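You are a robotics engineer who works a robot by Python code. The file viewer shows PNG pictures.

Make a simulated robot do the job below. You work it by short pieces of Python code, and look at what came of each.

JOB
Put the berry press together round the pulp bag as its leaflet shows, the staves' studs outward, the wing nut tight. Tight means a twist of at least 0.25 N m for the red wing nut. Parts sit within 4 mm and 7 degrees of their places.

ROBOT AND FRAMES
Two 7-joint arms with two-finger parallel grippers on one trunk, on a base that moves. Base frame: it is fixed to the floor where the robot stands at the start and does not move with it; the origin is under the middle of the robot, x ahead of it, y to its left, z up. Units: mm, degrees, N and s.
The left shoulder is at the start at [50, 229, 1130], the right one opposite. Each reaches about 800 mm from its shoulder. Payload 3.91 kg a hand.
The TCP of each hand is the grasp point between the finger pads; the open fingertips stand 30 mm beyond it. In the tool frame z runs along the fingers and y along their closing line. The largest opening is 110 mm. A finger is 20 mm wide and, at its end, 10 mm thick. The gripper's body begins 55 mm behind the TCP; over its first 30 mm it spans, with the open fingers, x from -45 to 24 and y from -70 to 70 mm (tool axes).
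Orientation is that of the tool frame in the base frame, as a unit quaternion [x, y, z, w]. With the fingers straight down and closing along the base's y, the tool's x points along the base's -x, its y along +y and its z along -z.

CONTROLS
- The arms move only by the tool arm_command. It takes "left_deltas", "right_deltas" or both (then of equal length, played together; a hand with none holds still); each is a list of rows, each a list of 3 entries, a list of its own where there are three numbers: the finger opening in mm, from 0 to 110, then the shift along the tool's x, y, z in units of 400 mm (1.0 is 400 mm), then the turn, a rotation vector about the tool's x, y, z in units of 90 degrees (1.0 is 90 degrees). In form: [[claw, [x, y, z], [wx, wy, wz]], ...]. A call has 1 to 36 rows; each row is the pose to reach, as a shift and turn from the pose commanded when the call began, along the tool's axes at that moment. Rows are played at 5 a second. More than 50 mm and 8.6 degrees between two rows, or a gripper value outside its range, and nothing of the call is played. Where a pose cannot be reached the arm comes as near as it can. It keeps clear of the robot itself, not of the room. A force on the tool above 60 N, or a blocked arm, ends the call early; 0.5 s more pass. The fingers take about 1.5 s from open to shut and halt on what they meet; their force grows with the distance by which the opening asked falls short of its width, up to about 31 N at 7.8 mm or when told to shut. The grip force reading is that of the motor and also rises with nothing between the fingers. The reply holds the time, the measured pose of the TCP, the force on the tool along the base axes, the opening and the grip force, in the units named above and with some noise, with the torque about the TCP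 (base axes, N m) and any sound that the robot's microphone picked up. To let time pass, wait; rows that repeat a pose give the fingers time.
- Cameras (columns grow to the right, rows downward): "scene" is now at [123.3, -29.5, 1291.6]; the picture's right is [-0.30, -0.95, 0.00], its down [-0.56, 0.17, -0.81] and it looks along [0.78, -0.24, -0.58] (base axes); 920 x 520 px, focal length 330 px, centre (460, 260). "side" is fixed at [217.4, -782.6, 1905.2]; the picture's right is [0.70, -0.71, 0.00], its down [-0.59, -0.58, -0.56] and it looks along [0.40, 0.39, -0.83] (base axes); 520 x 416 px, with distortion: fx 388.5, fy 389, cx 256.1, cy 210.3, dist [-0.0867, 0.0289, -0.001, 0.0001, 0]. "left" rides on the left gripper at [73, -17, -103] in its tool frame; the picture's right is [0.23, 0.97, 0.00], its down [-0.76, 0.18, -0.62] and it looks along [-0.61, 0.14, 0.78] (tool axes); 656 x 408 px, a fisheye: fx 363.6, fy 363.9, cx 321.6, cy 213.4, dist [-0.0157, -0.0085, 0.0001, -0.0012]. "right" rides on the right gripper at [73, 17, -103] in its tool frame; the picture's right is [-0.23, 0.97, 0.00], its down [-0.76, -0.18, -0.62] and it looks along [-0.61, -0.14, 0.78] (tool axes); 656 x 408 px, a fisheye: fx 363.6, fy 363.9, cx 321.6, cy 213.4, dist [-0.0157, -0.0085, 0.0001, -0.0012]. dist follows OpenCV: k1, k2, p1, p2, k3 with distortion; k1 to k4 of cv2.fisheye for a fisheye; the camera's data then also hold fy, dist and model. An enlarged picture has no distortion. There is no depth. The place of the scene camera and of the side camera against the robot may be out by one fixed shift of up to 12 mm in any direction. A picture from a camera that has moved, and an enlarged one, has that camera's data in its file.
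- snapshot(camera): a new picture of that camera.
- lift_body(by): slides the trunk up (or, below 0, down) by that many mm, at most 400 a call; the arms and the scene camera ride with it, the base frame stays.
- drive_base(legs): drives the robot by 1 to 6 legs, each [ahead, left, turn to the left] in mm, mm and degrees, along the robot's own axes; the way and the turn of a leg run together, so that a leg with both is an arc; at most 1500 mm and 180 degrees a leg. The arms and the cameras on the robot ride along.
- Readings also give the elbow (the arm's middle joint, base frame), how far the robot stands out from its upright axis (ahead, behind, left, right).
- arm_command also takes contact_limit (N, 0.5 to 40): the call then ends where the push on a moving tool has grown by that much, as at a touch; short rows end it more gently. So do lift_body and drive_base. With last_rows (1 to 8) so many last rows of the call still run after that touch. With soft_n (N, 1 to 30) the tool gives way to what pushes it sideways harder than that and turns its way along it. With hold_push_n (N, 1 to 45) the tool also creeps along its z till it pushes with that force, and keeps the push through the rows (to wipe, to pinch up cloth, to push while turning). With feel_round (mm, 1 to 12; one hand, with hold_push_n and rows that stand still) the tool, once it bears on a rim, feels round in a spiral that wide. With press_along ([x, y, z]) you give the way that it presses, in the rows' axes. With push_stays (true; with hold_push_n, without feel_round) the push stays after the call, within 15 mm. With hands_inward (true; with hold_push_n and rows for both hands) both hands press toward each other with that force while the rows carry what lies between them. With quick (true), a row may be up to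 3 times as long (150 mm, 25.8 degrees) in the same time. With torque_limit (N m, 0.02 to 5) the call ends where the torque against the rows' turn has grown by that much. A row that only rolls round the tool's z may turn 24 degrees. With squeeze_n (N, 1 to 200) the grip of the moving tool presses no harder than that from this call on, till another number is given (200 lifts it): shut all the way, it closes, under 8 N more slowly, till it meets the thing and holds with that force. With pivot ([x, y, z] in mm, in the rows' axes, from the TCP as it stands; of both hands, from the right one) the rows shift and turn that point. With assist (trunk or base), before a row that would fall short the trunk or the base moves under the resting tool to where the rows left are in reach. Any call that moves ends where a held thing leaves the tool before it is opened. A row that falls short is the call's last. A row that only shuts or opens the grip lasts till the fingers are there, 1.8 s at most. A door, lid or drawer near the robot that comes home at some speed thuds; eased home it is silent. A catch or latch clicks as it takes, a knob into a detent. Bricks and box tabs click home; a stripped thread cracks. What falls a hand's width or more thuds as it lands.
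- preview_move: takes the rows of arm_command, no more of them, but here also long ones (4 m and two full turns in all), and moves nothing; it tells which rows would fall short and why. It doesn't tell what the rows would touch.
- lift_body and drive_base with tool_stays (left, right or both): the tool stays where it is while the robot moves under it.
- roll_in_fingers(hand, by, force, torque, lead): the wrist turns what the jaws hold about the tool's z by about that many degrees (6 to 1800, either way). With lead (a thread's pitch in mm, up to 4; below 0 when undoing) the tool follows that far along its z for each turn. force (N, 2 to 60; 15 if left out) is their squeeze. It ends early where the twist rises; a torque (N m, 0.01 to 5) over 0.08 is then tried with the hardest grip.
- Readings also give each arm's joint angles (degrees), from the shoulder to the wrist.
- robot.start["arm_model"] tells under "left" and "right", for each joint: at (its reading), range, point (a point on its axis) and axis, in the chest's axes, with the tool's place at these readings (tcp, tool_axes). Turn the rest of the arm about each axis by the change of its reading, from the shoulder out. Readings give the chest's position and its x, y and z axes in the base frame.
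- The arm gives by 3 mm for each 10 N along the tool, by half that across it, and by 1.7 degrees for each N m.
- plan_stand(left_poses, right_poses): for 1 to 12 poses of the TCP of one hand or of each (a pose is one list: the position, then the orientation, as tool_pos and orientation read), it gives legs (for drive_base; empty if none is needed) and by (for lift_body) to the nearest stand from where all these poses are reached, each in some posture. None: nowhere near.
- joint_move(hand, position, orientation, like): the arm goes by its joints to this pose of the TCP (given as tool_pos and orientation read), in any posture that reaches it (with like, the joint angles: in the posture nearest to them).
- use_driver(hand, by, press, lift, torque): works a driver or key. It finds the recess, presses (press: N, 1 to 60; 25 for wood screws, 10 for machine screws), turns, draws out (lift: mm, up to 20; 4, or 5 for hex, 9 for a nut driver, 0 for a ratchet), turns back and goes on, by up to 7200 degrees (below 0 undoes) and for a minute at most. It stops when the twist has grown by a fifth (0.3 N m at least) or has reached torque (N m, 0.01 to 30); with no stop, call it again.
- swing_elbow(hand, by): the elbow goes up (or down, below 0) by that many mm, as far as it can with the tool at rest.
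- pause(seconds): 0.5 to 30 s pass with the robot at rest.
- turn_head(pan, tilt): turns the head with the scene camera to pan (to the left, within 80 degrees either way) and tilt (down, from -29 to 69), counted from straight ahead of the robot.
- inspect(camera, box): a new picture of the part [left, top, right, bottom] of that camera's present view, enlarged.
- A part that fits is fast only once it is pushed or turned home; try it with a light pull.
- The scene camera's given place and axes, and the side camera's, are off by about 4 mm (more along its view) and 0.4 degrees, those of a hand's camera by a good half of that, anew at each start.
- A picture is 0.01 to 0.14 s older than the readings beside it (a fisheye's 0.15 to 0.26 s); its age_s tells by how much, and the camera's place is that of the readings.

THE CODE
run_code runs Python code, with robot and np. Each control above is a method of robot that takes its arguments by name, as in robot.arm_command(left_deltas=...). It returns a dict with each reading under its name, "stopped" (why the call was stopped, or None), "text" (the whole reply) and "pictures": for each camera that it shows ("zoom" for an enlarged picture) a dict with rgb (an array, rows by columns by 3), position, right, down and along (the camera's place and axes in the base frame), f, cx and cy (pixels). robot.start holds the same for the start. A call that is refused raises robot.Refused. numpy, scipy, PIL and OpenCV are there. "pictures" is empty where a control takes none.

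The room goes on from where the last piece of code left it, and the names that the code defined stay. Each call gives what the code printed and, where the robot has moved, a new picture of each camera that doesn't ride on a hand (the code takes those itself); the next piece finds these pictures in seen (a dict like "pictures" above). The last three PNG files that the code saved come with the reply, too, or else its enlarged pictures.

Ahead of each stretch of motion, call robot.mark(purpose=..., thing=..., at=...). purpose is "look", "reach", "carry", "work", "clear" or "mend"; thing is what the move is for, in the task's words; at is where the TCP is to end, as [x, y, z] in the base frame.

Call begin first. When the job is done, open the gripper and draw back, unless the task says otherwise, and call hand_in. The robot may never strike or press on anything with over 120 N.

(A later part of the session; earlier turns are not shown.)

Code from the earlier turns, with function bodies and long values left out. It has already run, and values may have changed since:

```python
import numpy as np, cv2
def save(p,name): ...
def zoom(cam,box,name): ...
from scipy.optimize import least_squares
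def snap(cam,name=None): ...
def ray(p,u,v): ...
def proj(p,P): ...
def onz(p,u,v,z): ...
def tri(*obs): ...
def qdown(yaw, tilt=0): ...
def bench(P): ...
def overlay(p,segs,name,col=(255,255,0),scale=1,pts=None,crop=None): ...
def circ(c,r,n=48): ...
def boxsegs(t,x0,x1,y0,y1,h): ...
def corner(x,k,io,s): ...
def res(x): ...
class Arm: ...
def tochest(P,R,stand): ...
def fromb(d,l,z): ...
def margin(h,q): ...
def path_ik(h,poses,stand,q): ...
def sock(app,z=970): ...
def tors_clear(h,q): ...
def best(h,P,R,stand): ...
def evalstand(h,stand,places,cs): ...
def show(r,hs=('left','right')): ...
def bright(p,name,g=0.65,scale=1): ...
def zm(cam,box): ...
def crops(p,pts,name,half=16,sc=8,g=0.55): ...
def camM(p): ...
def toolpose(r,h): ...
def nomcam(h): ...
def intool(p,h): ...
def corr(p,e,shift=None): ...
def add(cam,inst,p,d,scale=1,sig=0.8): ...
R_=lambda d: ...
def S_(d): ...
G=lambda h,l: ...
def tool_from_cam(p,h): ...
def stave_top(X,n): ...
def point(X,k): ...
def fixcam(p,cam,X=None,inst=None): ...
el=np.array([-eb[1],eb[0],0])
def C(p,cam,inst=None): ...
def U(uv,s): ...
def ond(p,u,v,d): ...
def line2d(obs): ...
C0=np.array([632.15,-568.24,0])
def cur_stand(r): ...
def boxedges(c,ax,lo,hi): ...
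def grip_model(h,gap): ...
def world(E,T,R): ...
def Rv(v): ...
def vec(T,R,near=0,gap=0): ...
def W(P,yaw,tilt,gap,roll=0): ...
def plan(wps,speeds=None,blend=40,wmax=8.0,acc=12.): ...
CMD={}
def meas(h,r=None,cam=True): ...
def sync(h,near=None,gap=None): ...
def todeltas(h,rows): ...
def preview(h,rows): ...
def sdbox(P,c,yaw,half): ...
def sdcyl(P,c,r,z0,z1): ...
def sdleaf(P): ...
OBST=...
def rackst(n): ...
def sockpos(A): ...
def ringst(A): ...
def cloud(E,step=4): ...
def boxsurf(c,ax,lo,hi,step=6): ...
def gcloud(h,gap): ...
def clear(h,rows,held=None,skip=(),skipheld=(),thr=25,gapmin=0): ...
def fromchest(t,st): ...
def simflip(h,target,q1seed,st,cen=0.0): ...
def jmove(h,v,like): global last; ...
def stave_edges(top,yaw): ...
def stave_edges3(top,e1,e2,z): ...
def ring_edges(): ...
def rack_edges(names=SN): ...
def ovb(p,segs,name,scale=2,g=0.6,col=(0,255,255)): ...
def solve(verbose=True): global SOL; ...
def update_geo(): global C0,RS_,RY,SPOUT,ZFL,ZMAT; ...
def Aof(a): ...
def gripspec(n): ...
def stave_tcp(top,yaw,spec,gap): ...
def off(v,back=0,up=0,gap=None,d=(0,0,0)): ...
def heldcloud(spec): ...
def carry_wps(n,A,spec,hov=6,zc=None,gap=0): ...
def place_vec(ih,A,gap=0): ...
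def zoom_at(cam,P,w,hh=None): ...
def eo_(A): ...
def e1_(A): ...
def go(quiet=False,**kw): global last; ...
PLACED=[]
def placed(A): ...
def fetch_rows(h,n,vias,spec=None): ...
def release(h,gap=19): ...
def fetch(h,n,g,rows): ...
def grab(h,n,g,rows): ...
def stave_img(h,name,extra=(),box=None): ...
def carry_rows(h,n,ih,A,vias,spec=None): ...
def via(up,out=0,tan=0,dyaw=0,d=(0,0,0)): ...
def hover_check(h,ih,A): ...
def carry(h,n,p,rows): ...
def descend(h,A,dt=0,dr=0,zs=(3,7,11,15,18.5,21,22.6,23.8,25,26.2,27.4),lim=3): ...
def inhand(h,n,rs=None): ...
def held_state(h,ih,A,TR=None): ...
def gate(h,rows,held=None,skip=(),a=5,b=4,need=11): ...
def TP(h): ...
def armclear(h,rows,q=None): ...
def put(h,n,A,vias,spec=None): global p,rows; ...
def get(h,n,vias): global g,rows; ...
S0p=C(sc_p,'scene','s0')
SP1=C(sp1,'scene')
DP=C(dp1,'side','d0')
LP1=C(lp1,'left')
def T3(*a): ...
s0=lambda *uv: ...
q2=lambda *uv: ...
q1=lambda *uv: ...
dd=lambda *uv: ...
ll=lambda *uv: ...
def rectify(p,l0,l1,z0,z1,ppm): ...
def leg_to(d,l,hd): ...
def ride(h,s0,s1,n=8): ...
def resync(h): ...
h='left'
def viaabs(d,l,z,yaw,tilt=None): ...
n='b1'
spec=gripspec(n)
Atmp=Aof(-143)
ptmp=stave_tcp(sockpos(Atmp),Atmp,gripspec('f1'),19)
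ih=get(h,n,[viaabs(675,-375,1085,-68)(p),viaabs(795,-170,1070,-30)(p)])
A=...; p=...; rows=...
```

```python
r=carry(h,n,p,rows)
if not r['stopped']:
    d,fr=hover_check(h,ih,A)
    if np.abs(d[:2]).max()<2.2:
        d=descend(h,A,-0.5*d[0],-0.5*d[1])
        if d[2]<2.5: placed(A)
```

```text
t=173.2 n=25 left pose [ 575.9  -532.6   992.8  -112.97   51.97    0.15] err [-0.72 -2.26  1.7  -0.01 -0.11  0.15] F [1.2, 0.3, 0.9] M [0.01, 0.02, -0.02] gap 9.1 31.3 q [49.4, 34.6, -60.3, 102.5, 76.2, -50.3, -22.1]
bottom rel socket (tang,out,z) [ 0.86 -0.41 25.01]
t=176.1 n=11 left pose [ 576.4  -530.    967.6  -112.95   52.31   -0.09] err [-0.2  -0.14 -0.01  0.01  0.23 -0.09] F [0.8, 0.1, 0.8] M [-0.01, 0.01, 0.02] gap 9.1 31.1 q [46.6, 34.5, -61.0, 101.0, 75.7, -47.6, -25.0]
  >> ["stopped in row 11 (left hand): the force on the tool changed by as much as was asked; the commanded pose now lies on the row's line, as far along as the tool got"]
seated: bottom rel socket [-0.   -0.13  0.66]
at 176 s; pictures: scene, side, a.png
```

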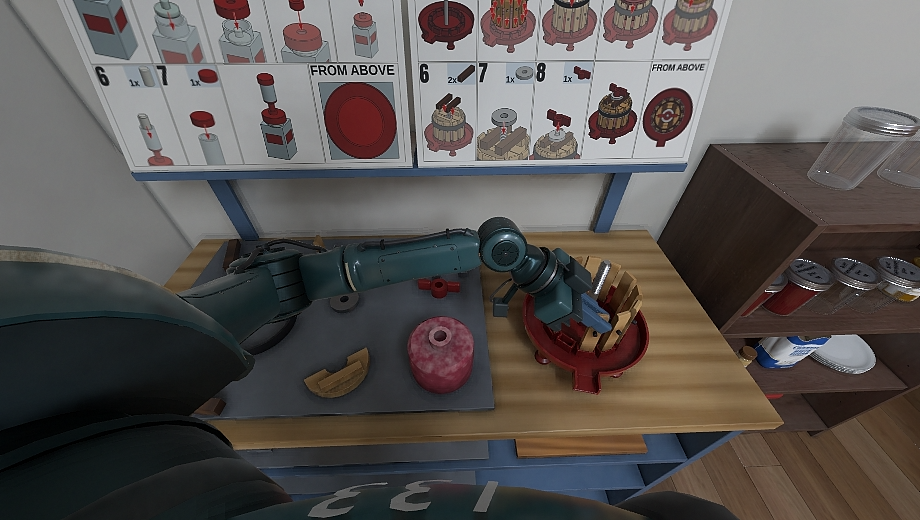

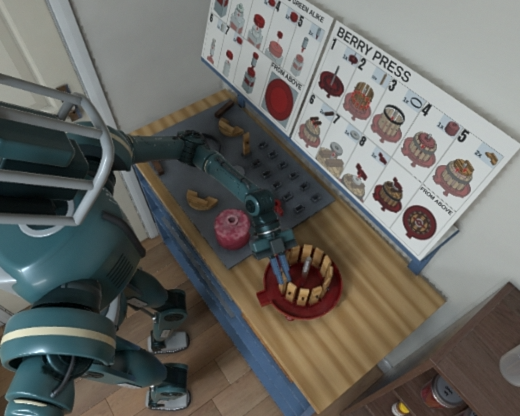

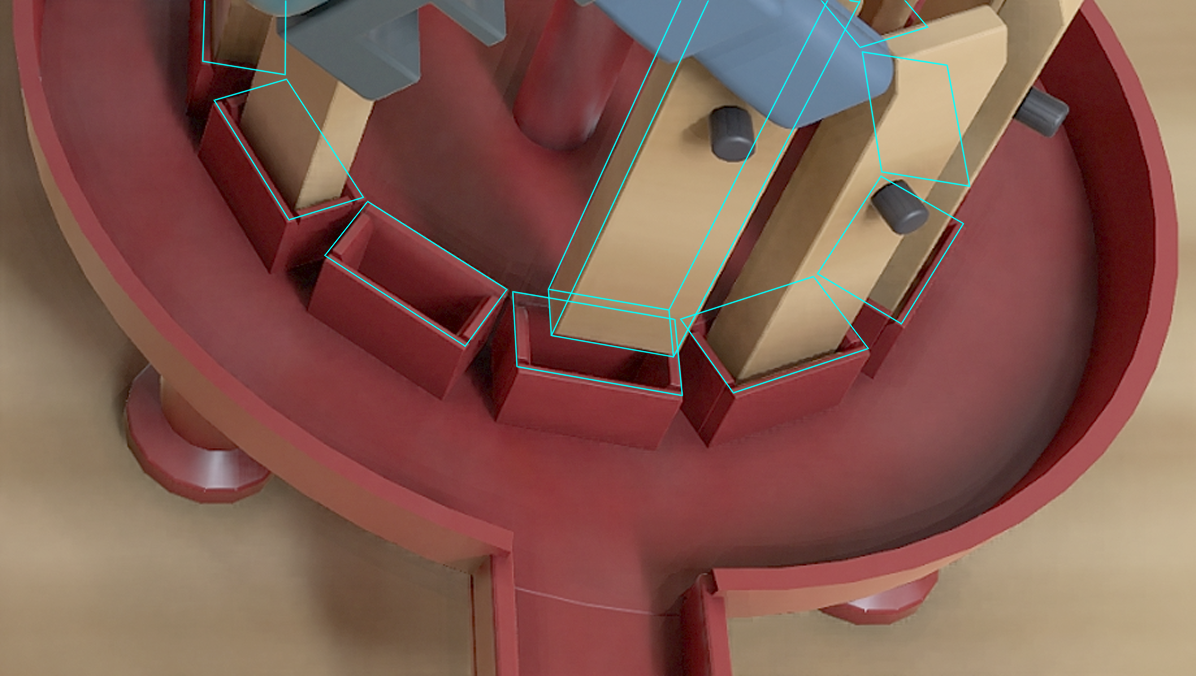

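```python
n='f1'
ih=get(h,n,[viaabs(680,-345,1075,-92,42)(p)])
if ih is not None:
    A=Aof(-143); ok=put(h,n,A,[viaabs(720,-250,1080,-100),via(110,out=30,dyaw=6)])
```

```text
arm ({'shelf': (39, 20)}, 13, array([ 36.,  88., -56.,  98.,  65., -53.,  51.]), array([ 573.,  228., 1217.]))
gate True 21 {'r157': (21.0, 0.0), 'r-173': (12.2, 0.0), 'r-83': (4.4, 0.0), 'r-113': (4.3, 1.0), 'shelf': (19.8, 18.0), 'f1': (10.0, 20.0)} mid {} every row is in reach
released gap 18.9
t=181.2 n=21 left pose [876.2  -85.8  943.2   -9.15  24.93   0.09] err [-1.23 -1.85  0.67 -0.   -0.07  0.09] F [-0.7, 0.0, -0.4] M [0.0, -0.01, -0.03] gap 30.3 0.0 q [32.1, 87.5, -51.9, 98.3, 64.6, -53.2, 50.9]
t=182.0 n=1 left pose [877.3  -85.1  943.2   -9.27  24.93   0.07] err [-0.13 -1.15  0.67 -0.13 -0.07  0.07] F [0.4, 0.0, 0.0] M [0.03, -0.01, 0.0] gap 8.8 31.4 q [32.2, 87.6, -51.9, 98.4, 64.7, -53.3, 50.8]
grip off-centre 0.68
arm ({'shelf': (41, 0)}, 21, array([ 62.,  24., -62.,  87.,  82., -87., -48.]), array([ 676.,  -62., 1108.]))
gate True 26 {'shelf': (11.9, 2.5), 'held:mat': (6.2, 0.0), 'held:r-173': (9.4, 25.0), 'held:r-113': (10.3, 23.0), 'r-173': (14.8, 25.0), 'r-113': (6.0, 25.0), 'held:tray': (6.4, 25.0)} mid {'held:r-173': (27.3, 14.0)} every row is in reach
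t=187.7 n=26 left pose [ 594.4  -511.1   997.7  -142.94   25.11    0.  ] err [-2.55  1.04  0.67  0.02  0.13  0.  ] F [0.4, 1.0, -0.2] M [-0.04, 0.02, 0.01] gap 8.8 31.1 q [61.8, 24.1, -60.8, 87.6, 81.9, -87.4, -48.2]
bottom rel socket (tang,out,z) [ 0.52  1.07 24.27]
t=190.2 n=11 left pose [ 596.9  -511.9   973.6  -142.96   25.05    0.11] err [-0.58  0.51 -0.    0.    0.07  0.11] F [0.2, -0.2, 0.6] M [0.0, -0.05, 0.01] gap 8.8 31.3 q [59.8, 23.9, -61.7, 86.0, 80.4, -85.3, -50.1]
  >> ["stopped in row 10 (left hand): the force on the tool changed by as much as was asked; the commanded pose now lies on the row's line, as far along as the tool got"]
seated: bottom rel socket [-0.19 -0.19  0.82]
at 190 s; pictures: scene, side, a.png
```

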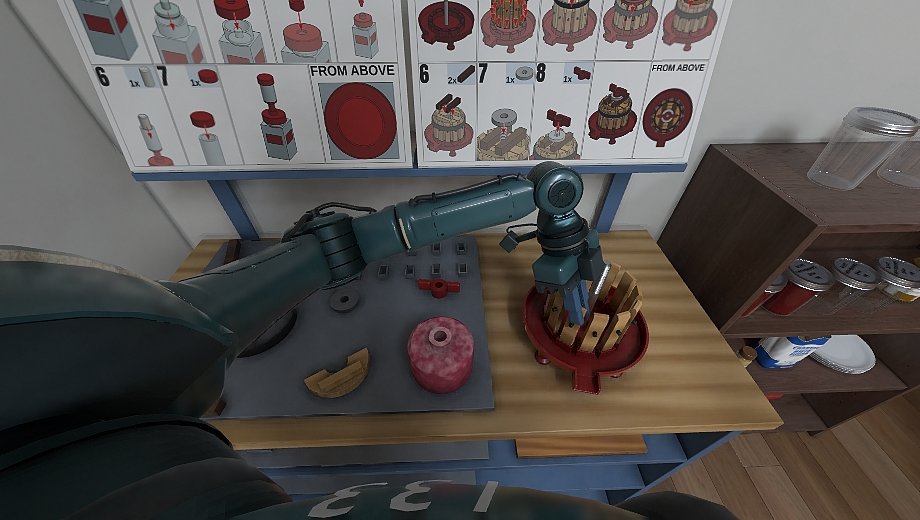

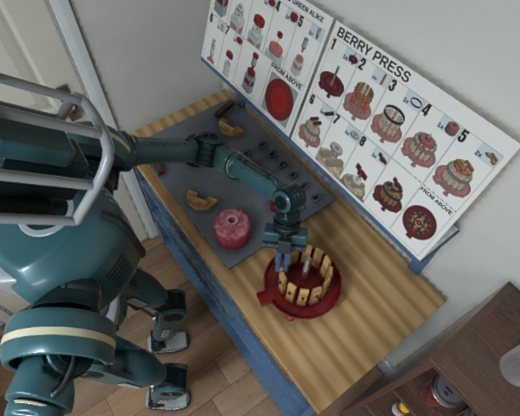

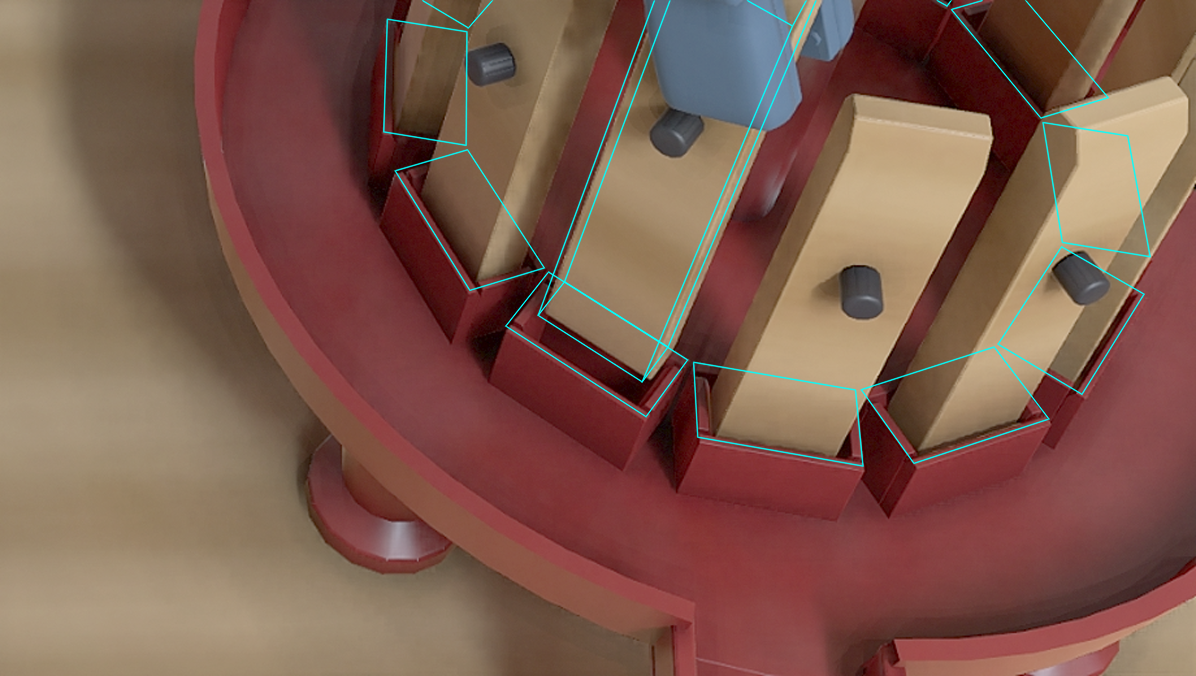

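```python
from scipy.ndimage import map_coordinates, gaussian_filter
def edge_pts(p,P,rng=6,minc=2.0,pol=None):
    """P: closed polyline in 3D; returns indices, uv of strongest edge along the normal"""
    im=gaussian_filter(p['rgb'].astype(float),(1,1,0)); uv=proj(p,P); t=np.gradient(uv,axis=0); nn=np.c_[t[:,1],-t[:,0]]; nn/=np.linalg.norm(nn,axis=1)[:,None]+1e-9
    s=np.arange(-rng,rng+.01,.25); Q=uv[:,None]+nn[:,None]*s[None,:,None]; H,W_=im.shape[:2]
    V=np.stack([map_coordinates(im[...,c],[Q[...,1],Q[...,0]],order=1) for c in range(3)],-1); G=np.linalg.norm(np.gradient(V,axis=1),axis=2)*4
    k=G.argmax(1); ok=(G.max(1)>minc)&(k>1)&(k<len(s)-2)&(uv[:,0]>rng)&(uv[:,0]<W_-rng)&(uv[:,1]>rng)&(uv[:,1]<H-rng)
    return ok,uv+nn*s[k][:,None],nn
def fit_curves(items,x0,sig,rngs=(8,5,3)):
    """items: list of (pic, f(x)->3D polyline)"""
    x=np.array(x0,float); x0=x.copy()
    for rg in rngs:
        E=[edge_pts(p,f(x),rg) for p,f in items]
        def res(y): return np.concatenate([(((proj(p,f(y))-uv)*nn).sum(1))[ok] for (p,f),(ok,uv,nn) in zip(items,E)]+[(y-x0)/np.array(sig)])
        s=least_squares(res,x,loss='cauchy',f_scale=0.8); x=s.x
    print('fit',x,'med res',np.median(np.abs(s.fun)).round(2),'n',len(s.fun)); return x
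def arc(c,r,a0=0,a1=360,n=60):
    a=np.radians(np.linspace(a0,a1,n)); return np.array(c)+np.c_[r*np.cos(a),r*np.sin(a),0*a]
def facing(p,c): d=np.array(p['position'])-c; return np.degrees(np.arctan2(d[1],d[0]))
items=[]
for p_ in (S0p,SP1,DP,LP1):
    a=facing(p_,np.array([779,53,840]))
    items+=[(p_,lambda x,a=a:arc([x[0],x[1],x[2]],x[3],a+105,a+255)),(p_,lambda x,a=a:arc([x[0],x[1],x[2]],x[4],a-60,a+60)),(p_,lambda x,a=a:arc([x[0],x[1],x[5]],x[3],a-70,a+70)),(p_,lambda x,a=a:arc([x[0],x[1],x[5]],x[4],a+125,a+235))]
HP=fit_curves(items,[779,53,851,76.5,72.5,831],[5,5,3,3,3,2],rngs=(12,8,4,3)); print(bench(HP[:3]))
segs=[arc([HP[0],HP[1],z],r) for z in (HP[2],HP[5]) for r in HP[3:5]]
ovb(SP1,segs,'a.png',scale=1.4); ovb(DP,segs,'b.png',scale=2)
```

```text
fit [773.9   48.62 851.79  75.68  71.72 832.46] med res 0.25 n 701
[755.99 172.51 851.79]
at 190 s; pictures: a.png, b.png
```

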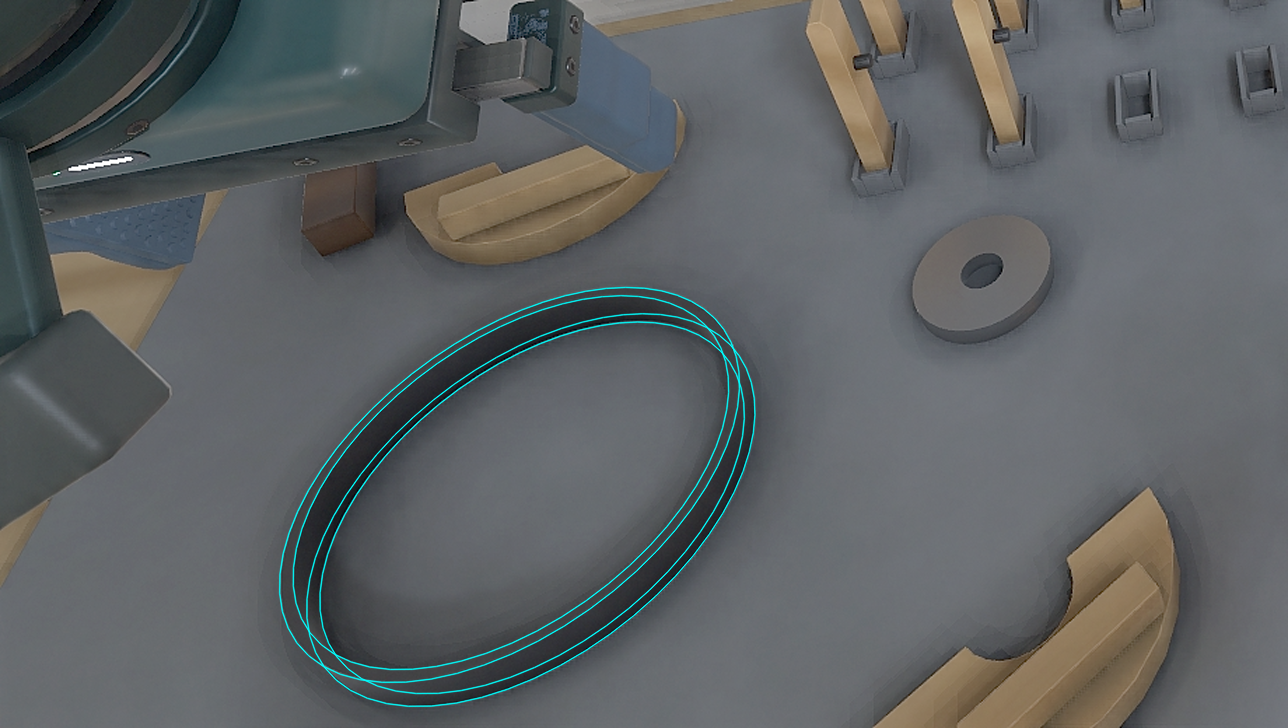

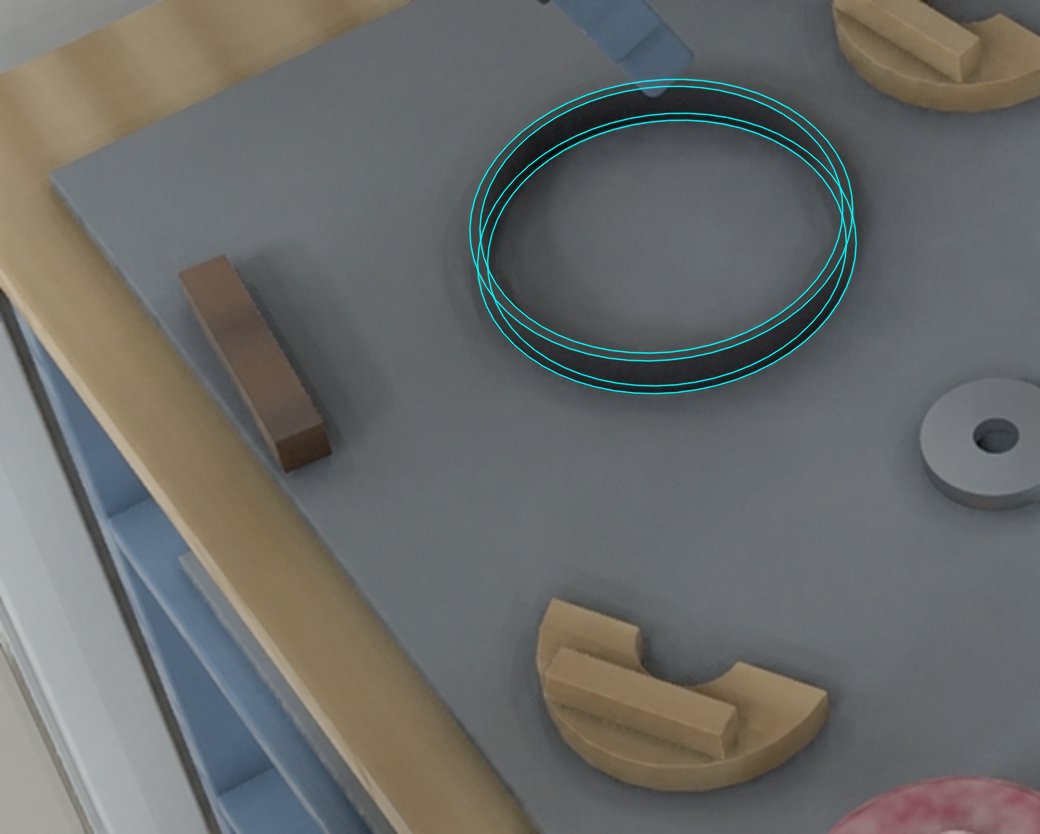

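```python
yh=-55; RM=73.8
gh=W(np.r_[HP[:2],869.5]+eo_(yh)*RM,yh,0,26)
v=off(CMD[h],gap=19)
rows=plan([v,off(v,up=45),W(fromb(690,-250,1060),-115,18,26),off(gh,up=95),gh],[18,45,45,25],blend=[12,90,60])
OBST.pop('hoop'); print(armclear(h,rows))
if gate(h,rows):
    robot.mark(purpose='clear',thing='stave',at=off(v,up=40)[:3].tolist()); release(h)
    robot.mark(purpose='reach',thing='hoop',at=gh[:3].tolist()); r=go(left=rows)
    zh=zm('left',[250,60,650,330]); ovb(C(zh,'left'),segs,'a.png',scale=1.5,g=0.5)
zs3=zoom_at('scene',np.r_[C0[:2],930],220); ovb(C(zs3,'scene'),sum([stave_edges(sockpos(a),a)[:2] for a in PLACED],[]),'b.png',scale=1.4)
zd3=zoom_at('side',np.r_[C0[:2],930],90); ovb(C(zd3,'side','d0'),sum([stave_edges(sockpos(a),a)[:2] for a in PLACED],[]),'c.png',scale=2)
```

```text
({}, 15, array([ 32., 101., -77., 110.,  84., -45.,  -3.]), array([ 534.,  250., 1272.]))
gate True 20 {'rod': (22.2, 0.0), 'r-173': (7.1, 0.0), 'r-113': (5.4, 0.0), 'r-143': (4.0, 1.0), 'mat': (8.6, 19.0)} mid {} every row is in reach
t=195.0 n=20 left pose [714.5    5.1  879.   -55.18   0.36   0.2 ] err [ 1.05 -1.19  9.5  -0.18  0.36  0.2 ] F [0.5, 1.6, 23.0] M [-0.24, 0.45, -0.12] gap 25.9 0.1 q [30.9, 102.1, -75.2, 109.8, 85.6, -45.4, -4.8]
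at 195 s; pictures: scene, side, a.png, b.png, c.png
```

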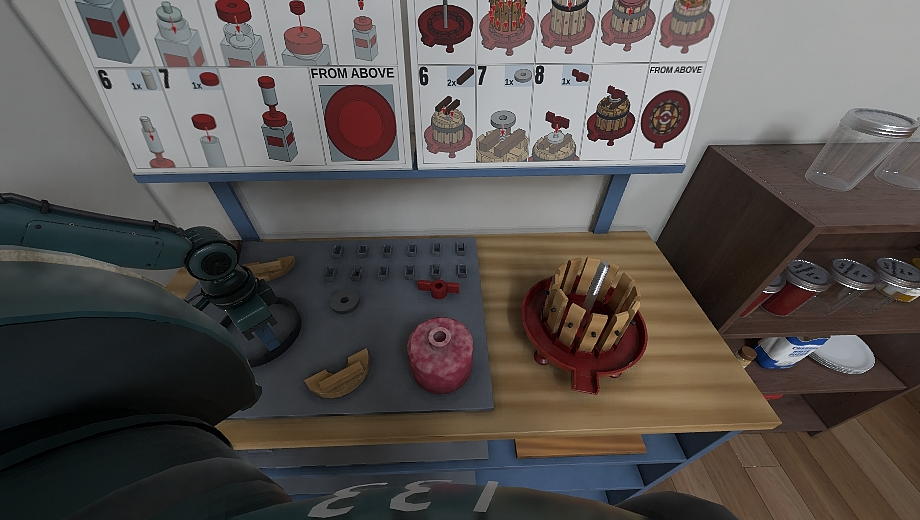

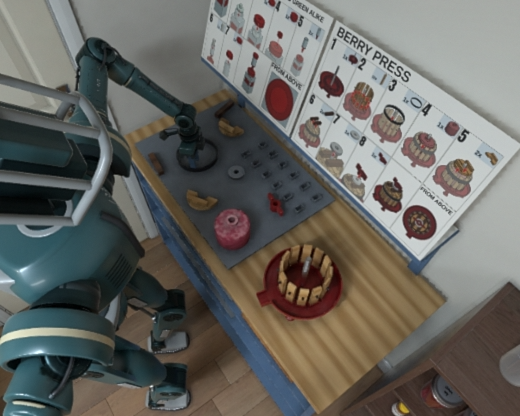

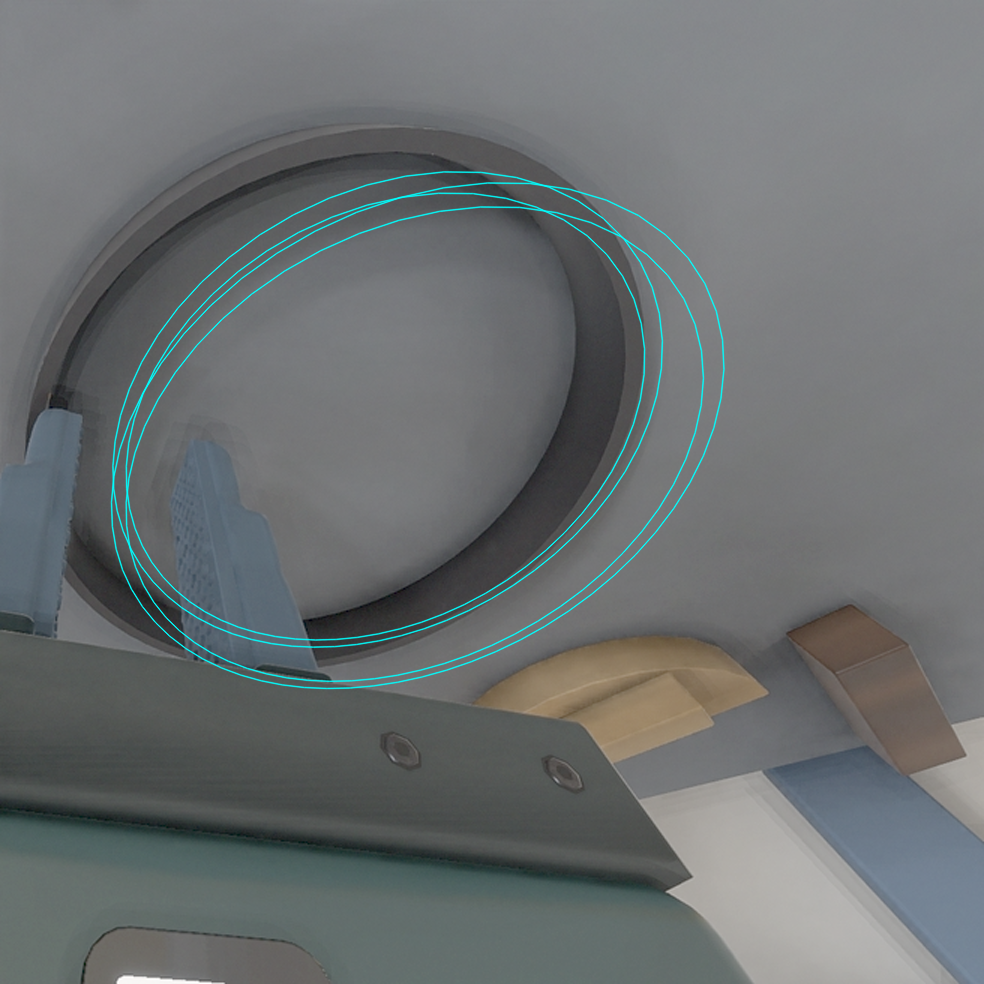

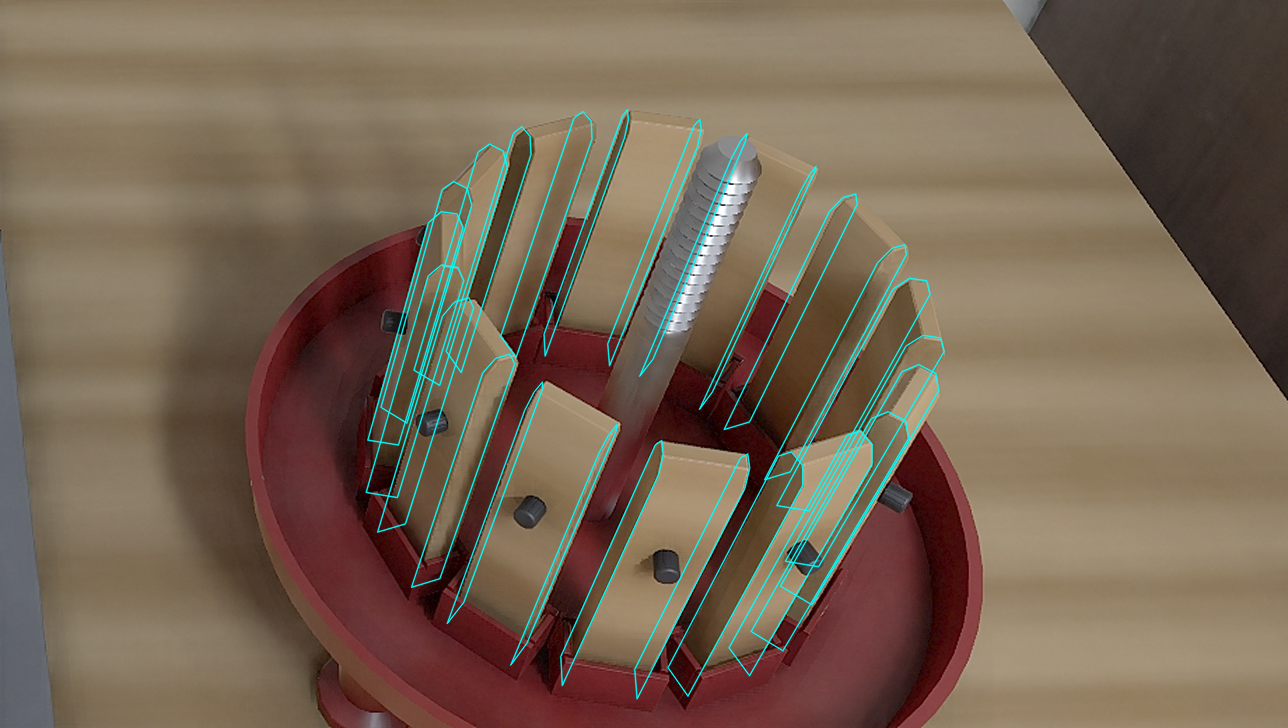

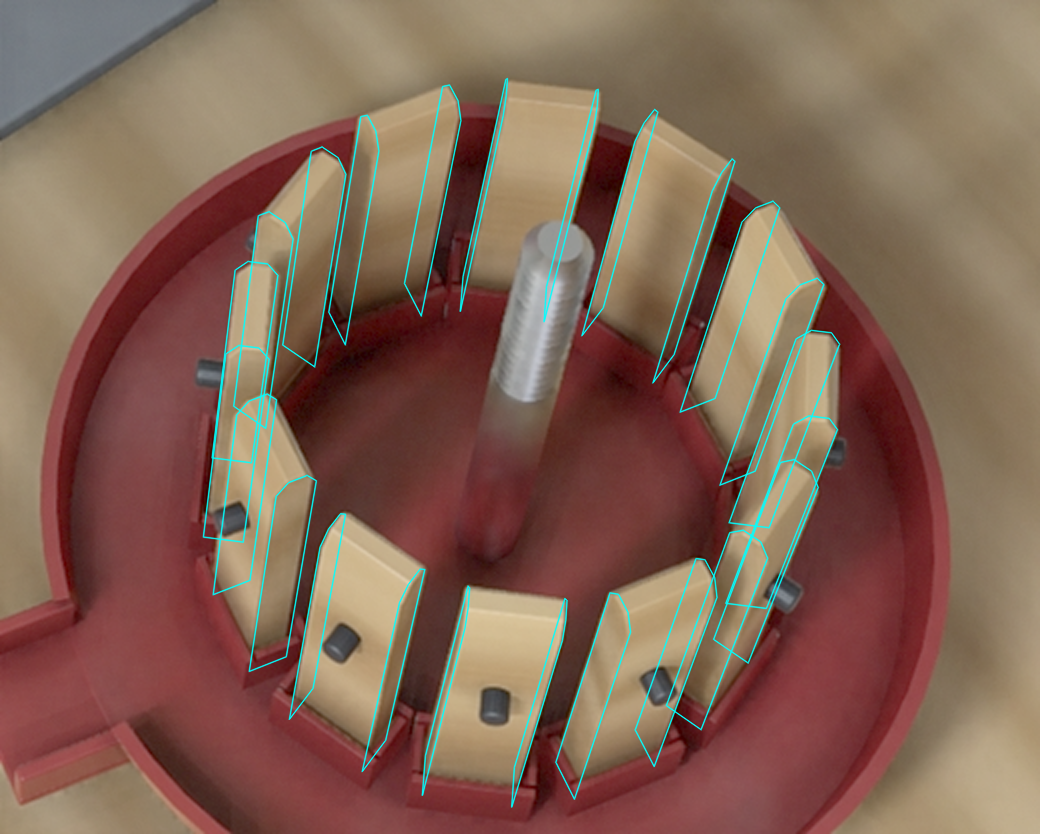

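```python
robot.mark(purpose='mend',thing='hoop',at=off(gh,up=22)[:3].tolist())
r=go(left=[off(gh,up=z) for z in (8,15,20,22,22)])
zh=zm('left',[230,60,650,330]); zs=zoom_at('scene',HP[:3],170); zd=zoom_at('side',HP[:3],80)
HL=C(zh,'left')
T,R=TP(h)
print([onz(HL,*U(uv,1.5),851.5) for uv in [(40,400)]])
ovb(HL,segs,'a.png',scale=1.5,g=0.5); ovb(C(zs,'scene'),segs,'b.png',scale=1.2,g=0.5); ovb(C(zd,'side','d0'),segs,'c.png',scale=2,g=0.5)
```

```text
t=196.2 n=5 left pose [713.     4.8  892.6  -55.28   0.05   0.1 ] err [-0.45 -1.49  1.1  -0.28  0.05  0.1 ] F [0.3, -0.3, -0.4] M [0.02, -0.01, -0.02] gap 26.3 0.0 q [31.4, 104.2, -74.0, 111.9, 86.2, -47.0, -4.5]
[array([683.98,  -8.87, 851.5 ])]
at 196 s; pictures: scene, side, a.png, b.png, c.png
```

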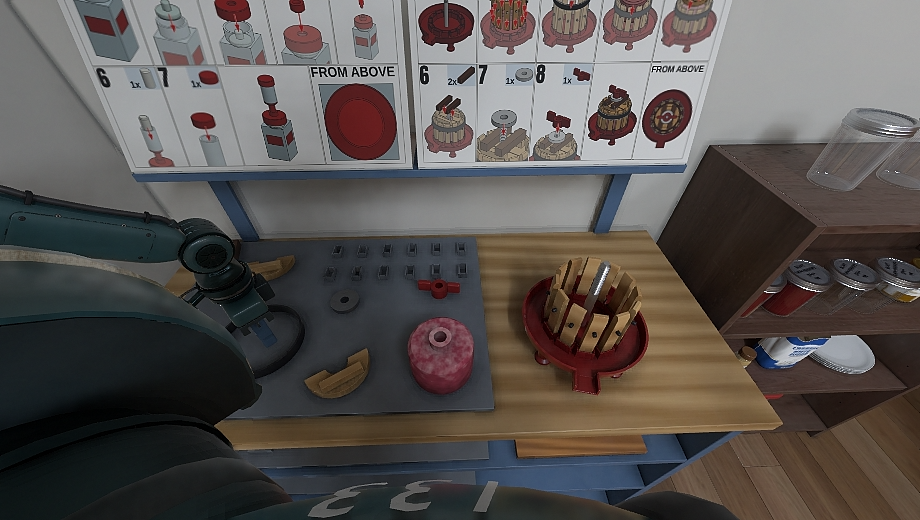

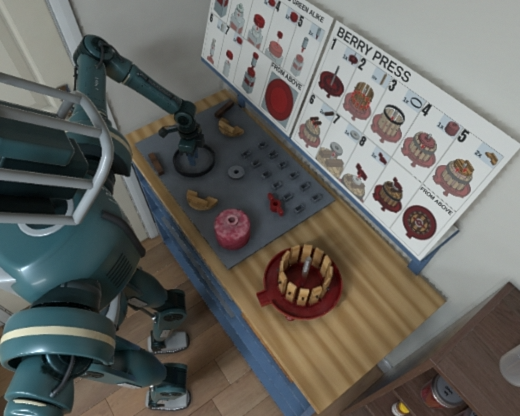

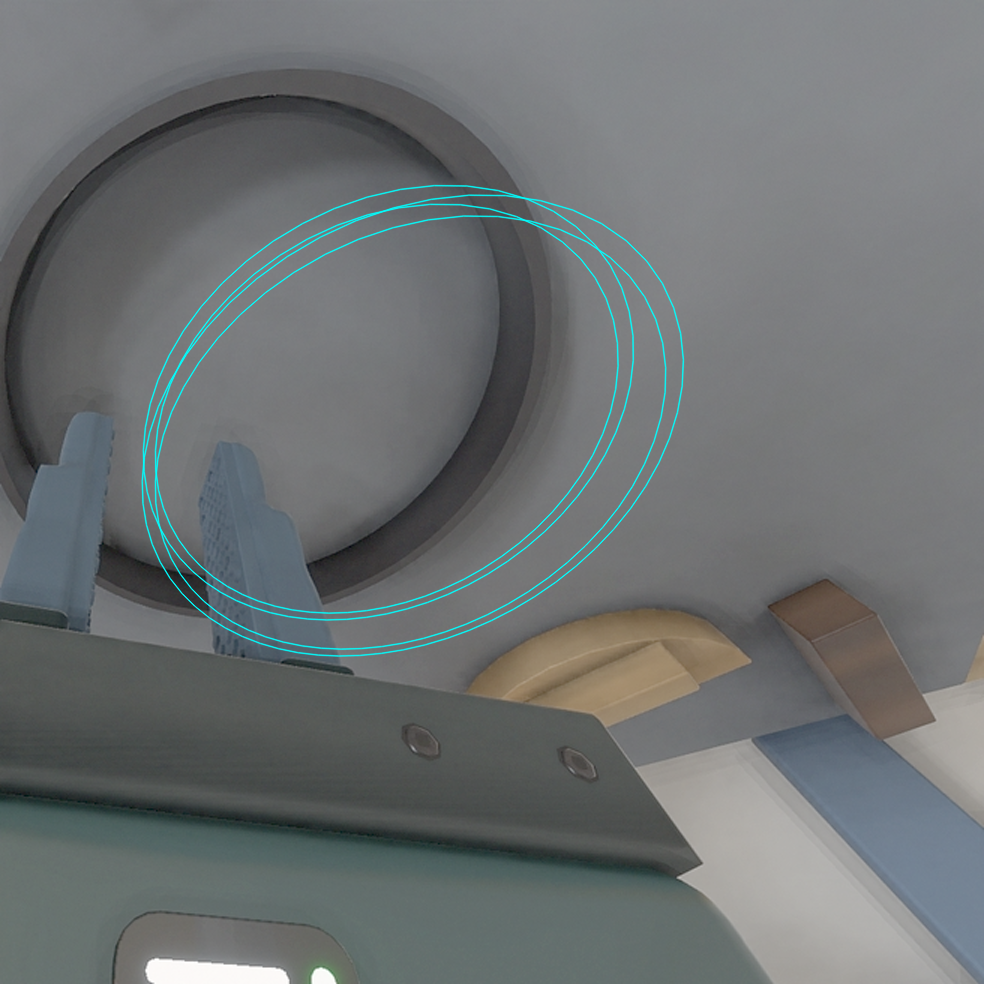

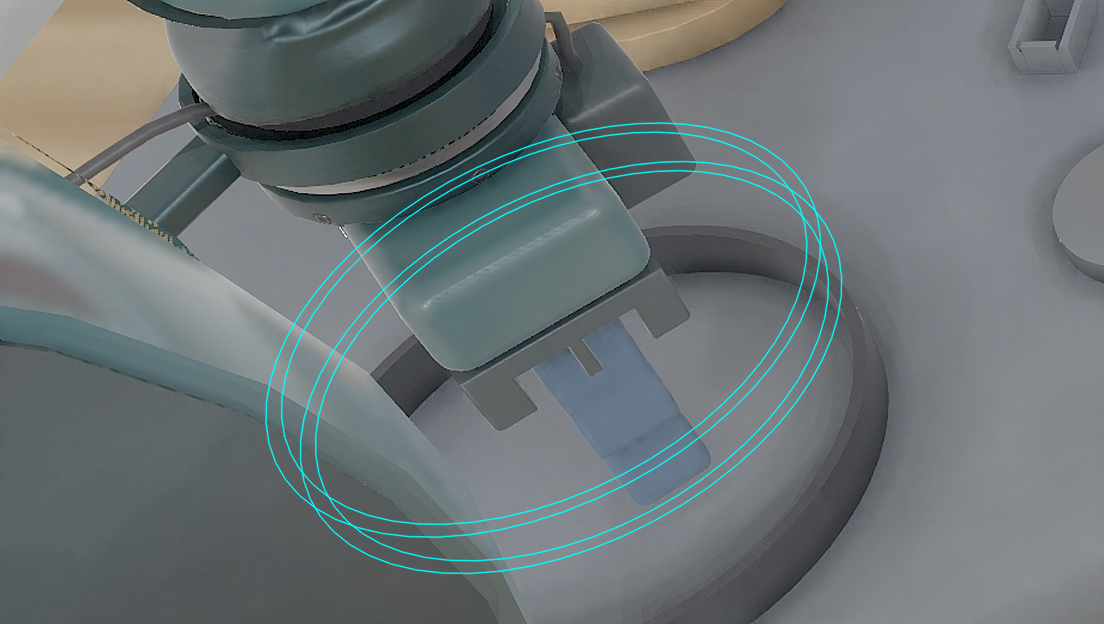

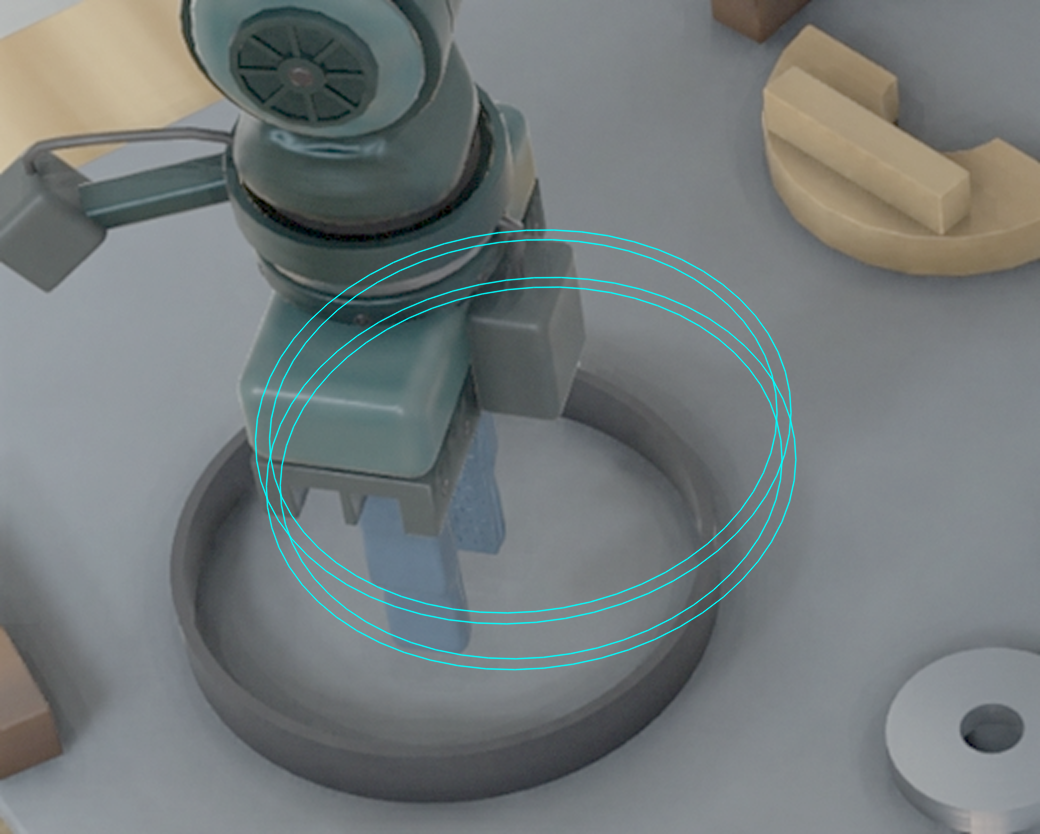

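```python
def hoop_fit(pics,c0,rngs=(14,8,4,3),free=False):
    items=[]
    for p_ in pics:
        a=facing(p_,np.array([c0[0],c0[1],840]))
        items+=[(p_,lambda x,a=a:arc([x[0],x[1],x[2]],75.7,a+105,a+255)),(p_,lambda x,a=a:arc([x[0],x[1],x[2]],71.7,a-60,a+60)),(p_,lambda x,a=a:arc([x[0],x[1],x[2]-19.5],75.7,a-70,a+70)),(p_,lambda x,a=a:arc([x[0],x[1],x[2]-19.5],71.7,a+125,a+235))]
    return fit_curves(items,c0,[10,10,1],rngs=rngs)
zh2=zm('left',[200,40,600,330]); zd2=zoom_at('side',HP[:3]+[-35,-20,0],80)
print(np.abs(zd2['rgb'].astype(int)).mean())
HL=C(zh2,'left'); HD=C(zd2,'side','d0')
pts=np.array([onz(C(zh,'left'),*U(uv,1.5),851.7) for uv in [(275,96),(8,350),(535,320),(450,170),(200,600)]])
s=least_squares(lambda c:np.linalg.norm(pts[:,:2]-c,axis=1)-71.7,[740,20]); print(s.x,s.fun)
H2=hoop_fit([HL,HD],[*s.x,851.7],rngs=(8,4,3)); print(bench(H2))
segs=[arc([H2[0],H2[1],z],r) for z in (H2[2],H2[2]-19.5) for r in (71.7,75.7)]
ovb(HL,segs,'a.png',scale=1.5,g=0.5); ovb(HD,segs,'c.png',scale=2,g=0.5)
```

```text
59.86342925659473
[730.    30.84] [ 0.25 -1.66 -0.65 -3.26 -3.41]
fit [727.22  28.09 851.8 ] med res 0.53 n 291
[713.23 144.75 851.8 ]
at 196 s; pictures: a.png, c.png
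```

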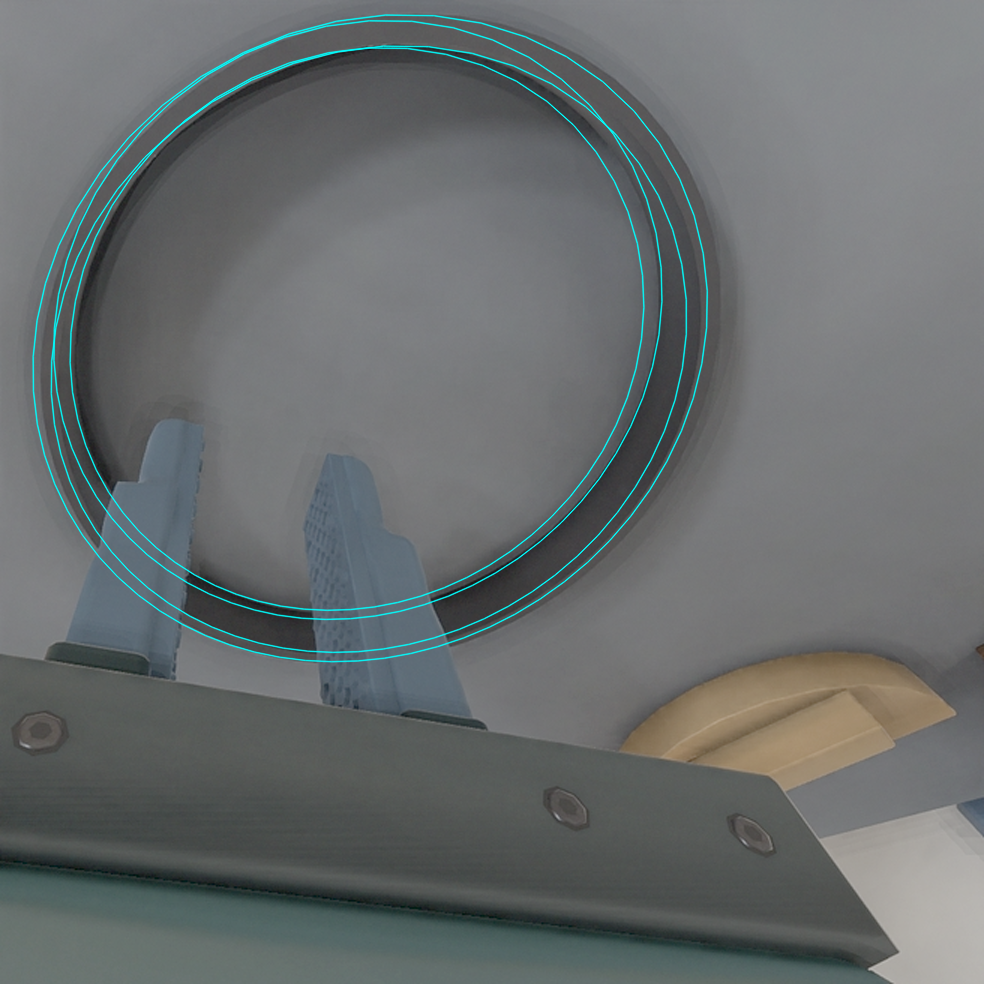

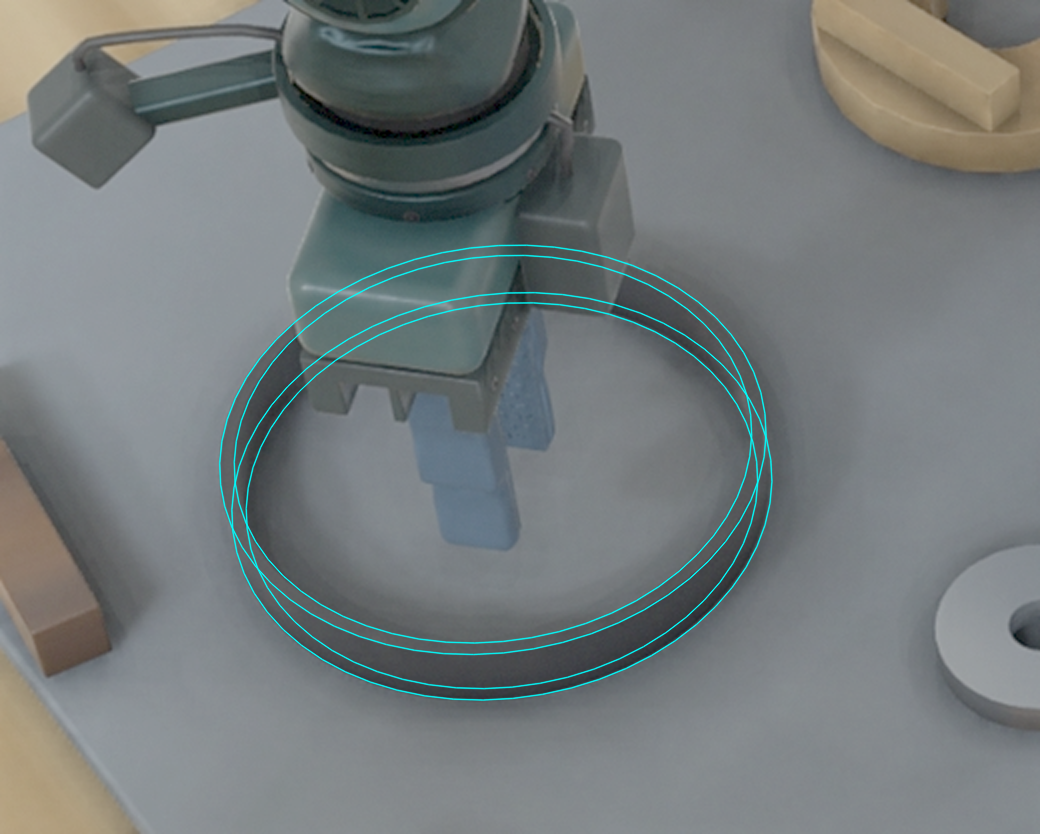

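```python
gh=W(np.r_[H2[:2],869.5]+eo_(yh)*RM,yh,0,28)
robot.mark(purpose='mend',thing='hoop',at=gh[:3].tolist())
rows=plan([CMD[h],off(gh,up=21)],[14],acc=5)
r=go(left=np.vstack([rows,rows[-1:]]))
zh2=zm('left',[230,60,650,330]); zd2=zoom_at('side',H2,80)
HL=C(zh2,'left'); HD=C(zd2,'side','d0')
H3=hoop_fit([HL],H2,rngs=(8,4,3)); H4=hoop_fit([HD],H2,rngs=(8,4,3))
ovb(HL,segs,'a.png',scale=1.5,g=0.5)
```

```text
t=198.3 n=7 left pose [667.1  -13.7  890.2  -55.28   0.15   0.05] err [ 0.33  0.54 -0.3  -0.28  0.15  0.05] F [0.0, -0.7, -1.3] M [0.0, -0.01, -0.01] gap 28.0 0.0 q [29.6, 105.9, -75.8, 122.1, 76.5, -44.6, 8.3]
fit [727.78  28.87 850.09] med res 0.25 n 209
fit [726.36  27.74 852.54] med res 0.46 n 184
at 198 s; pictures: scene, side, a.png
```

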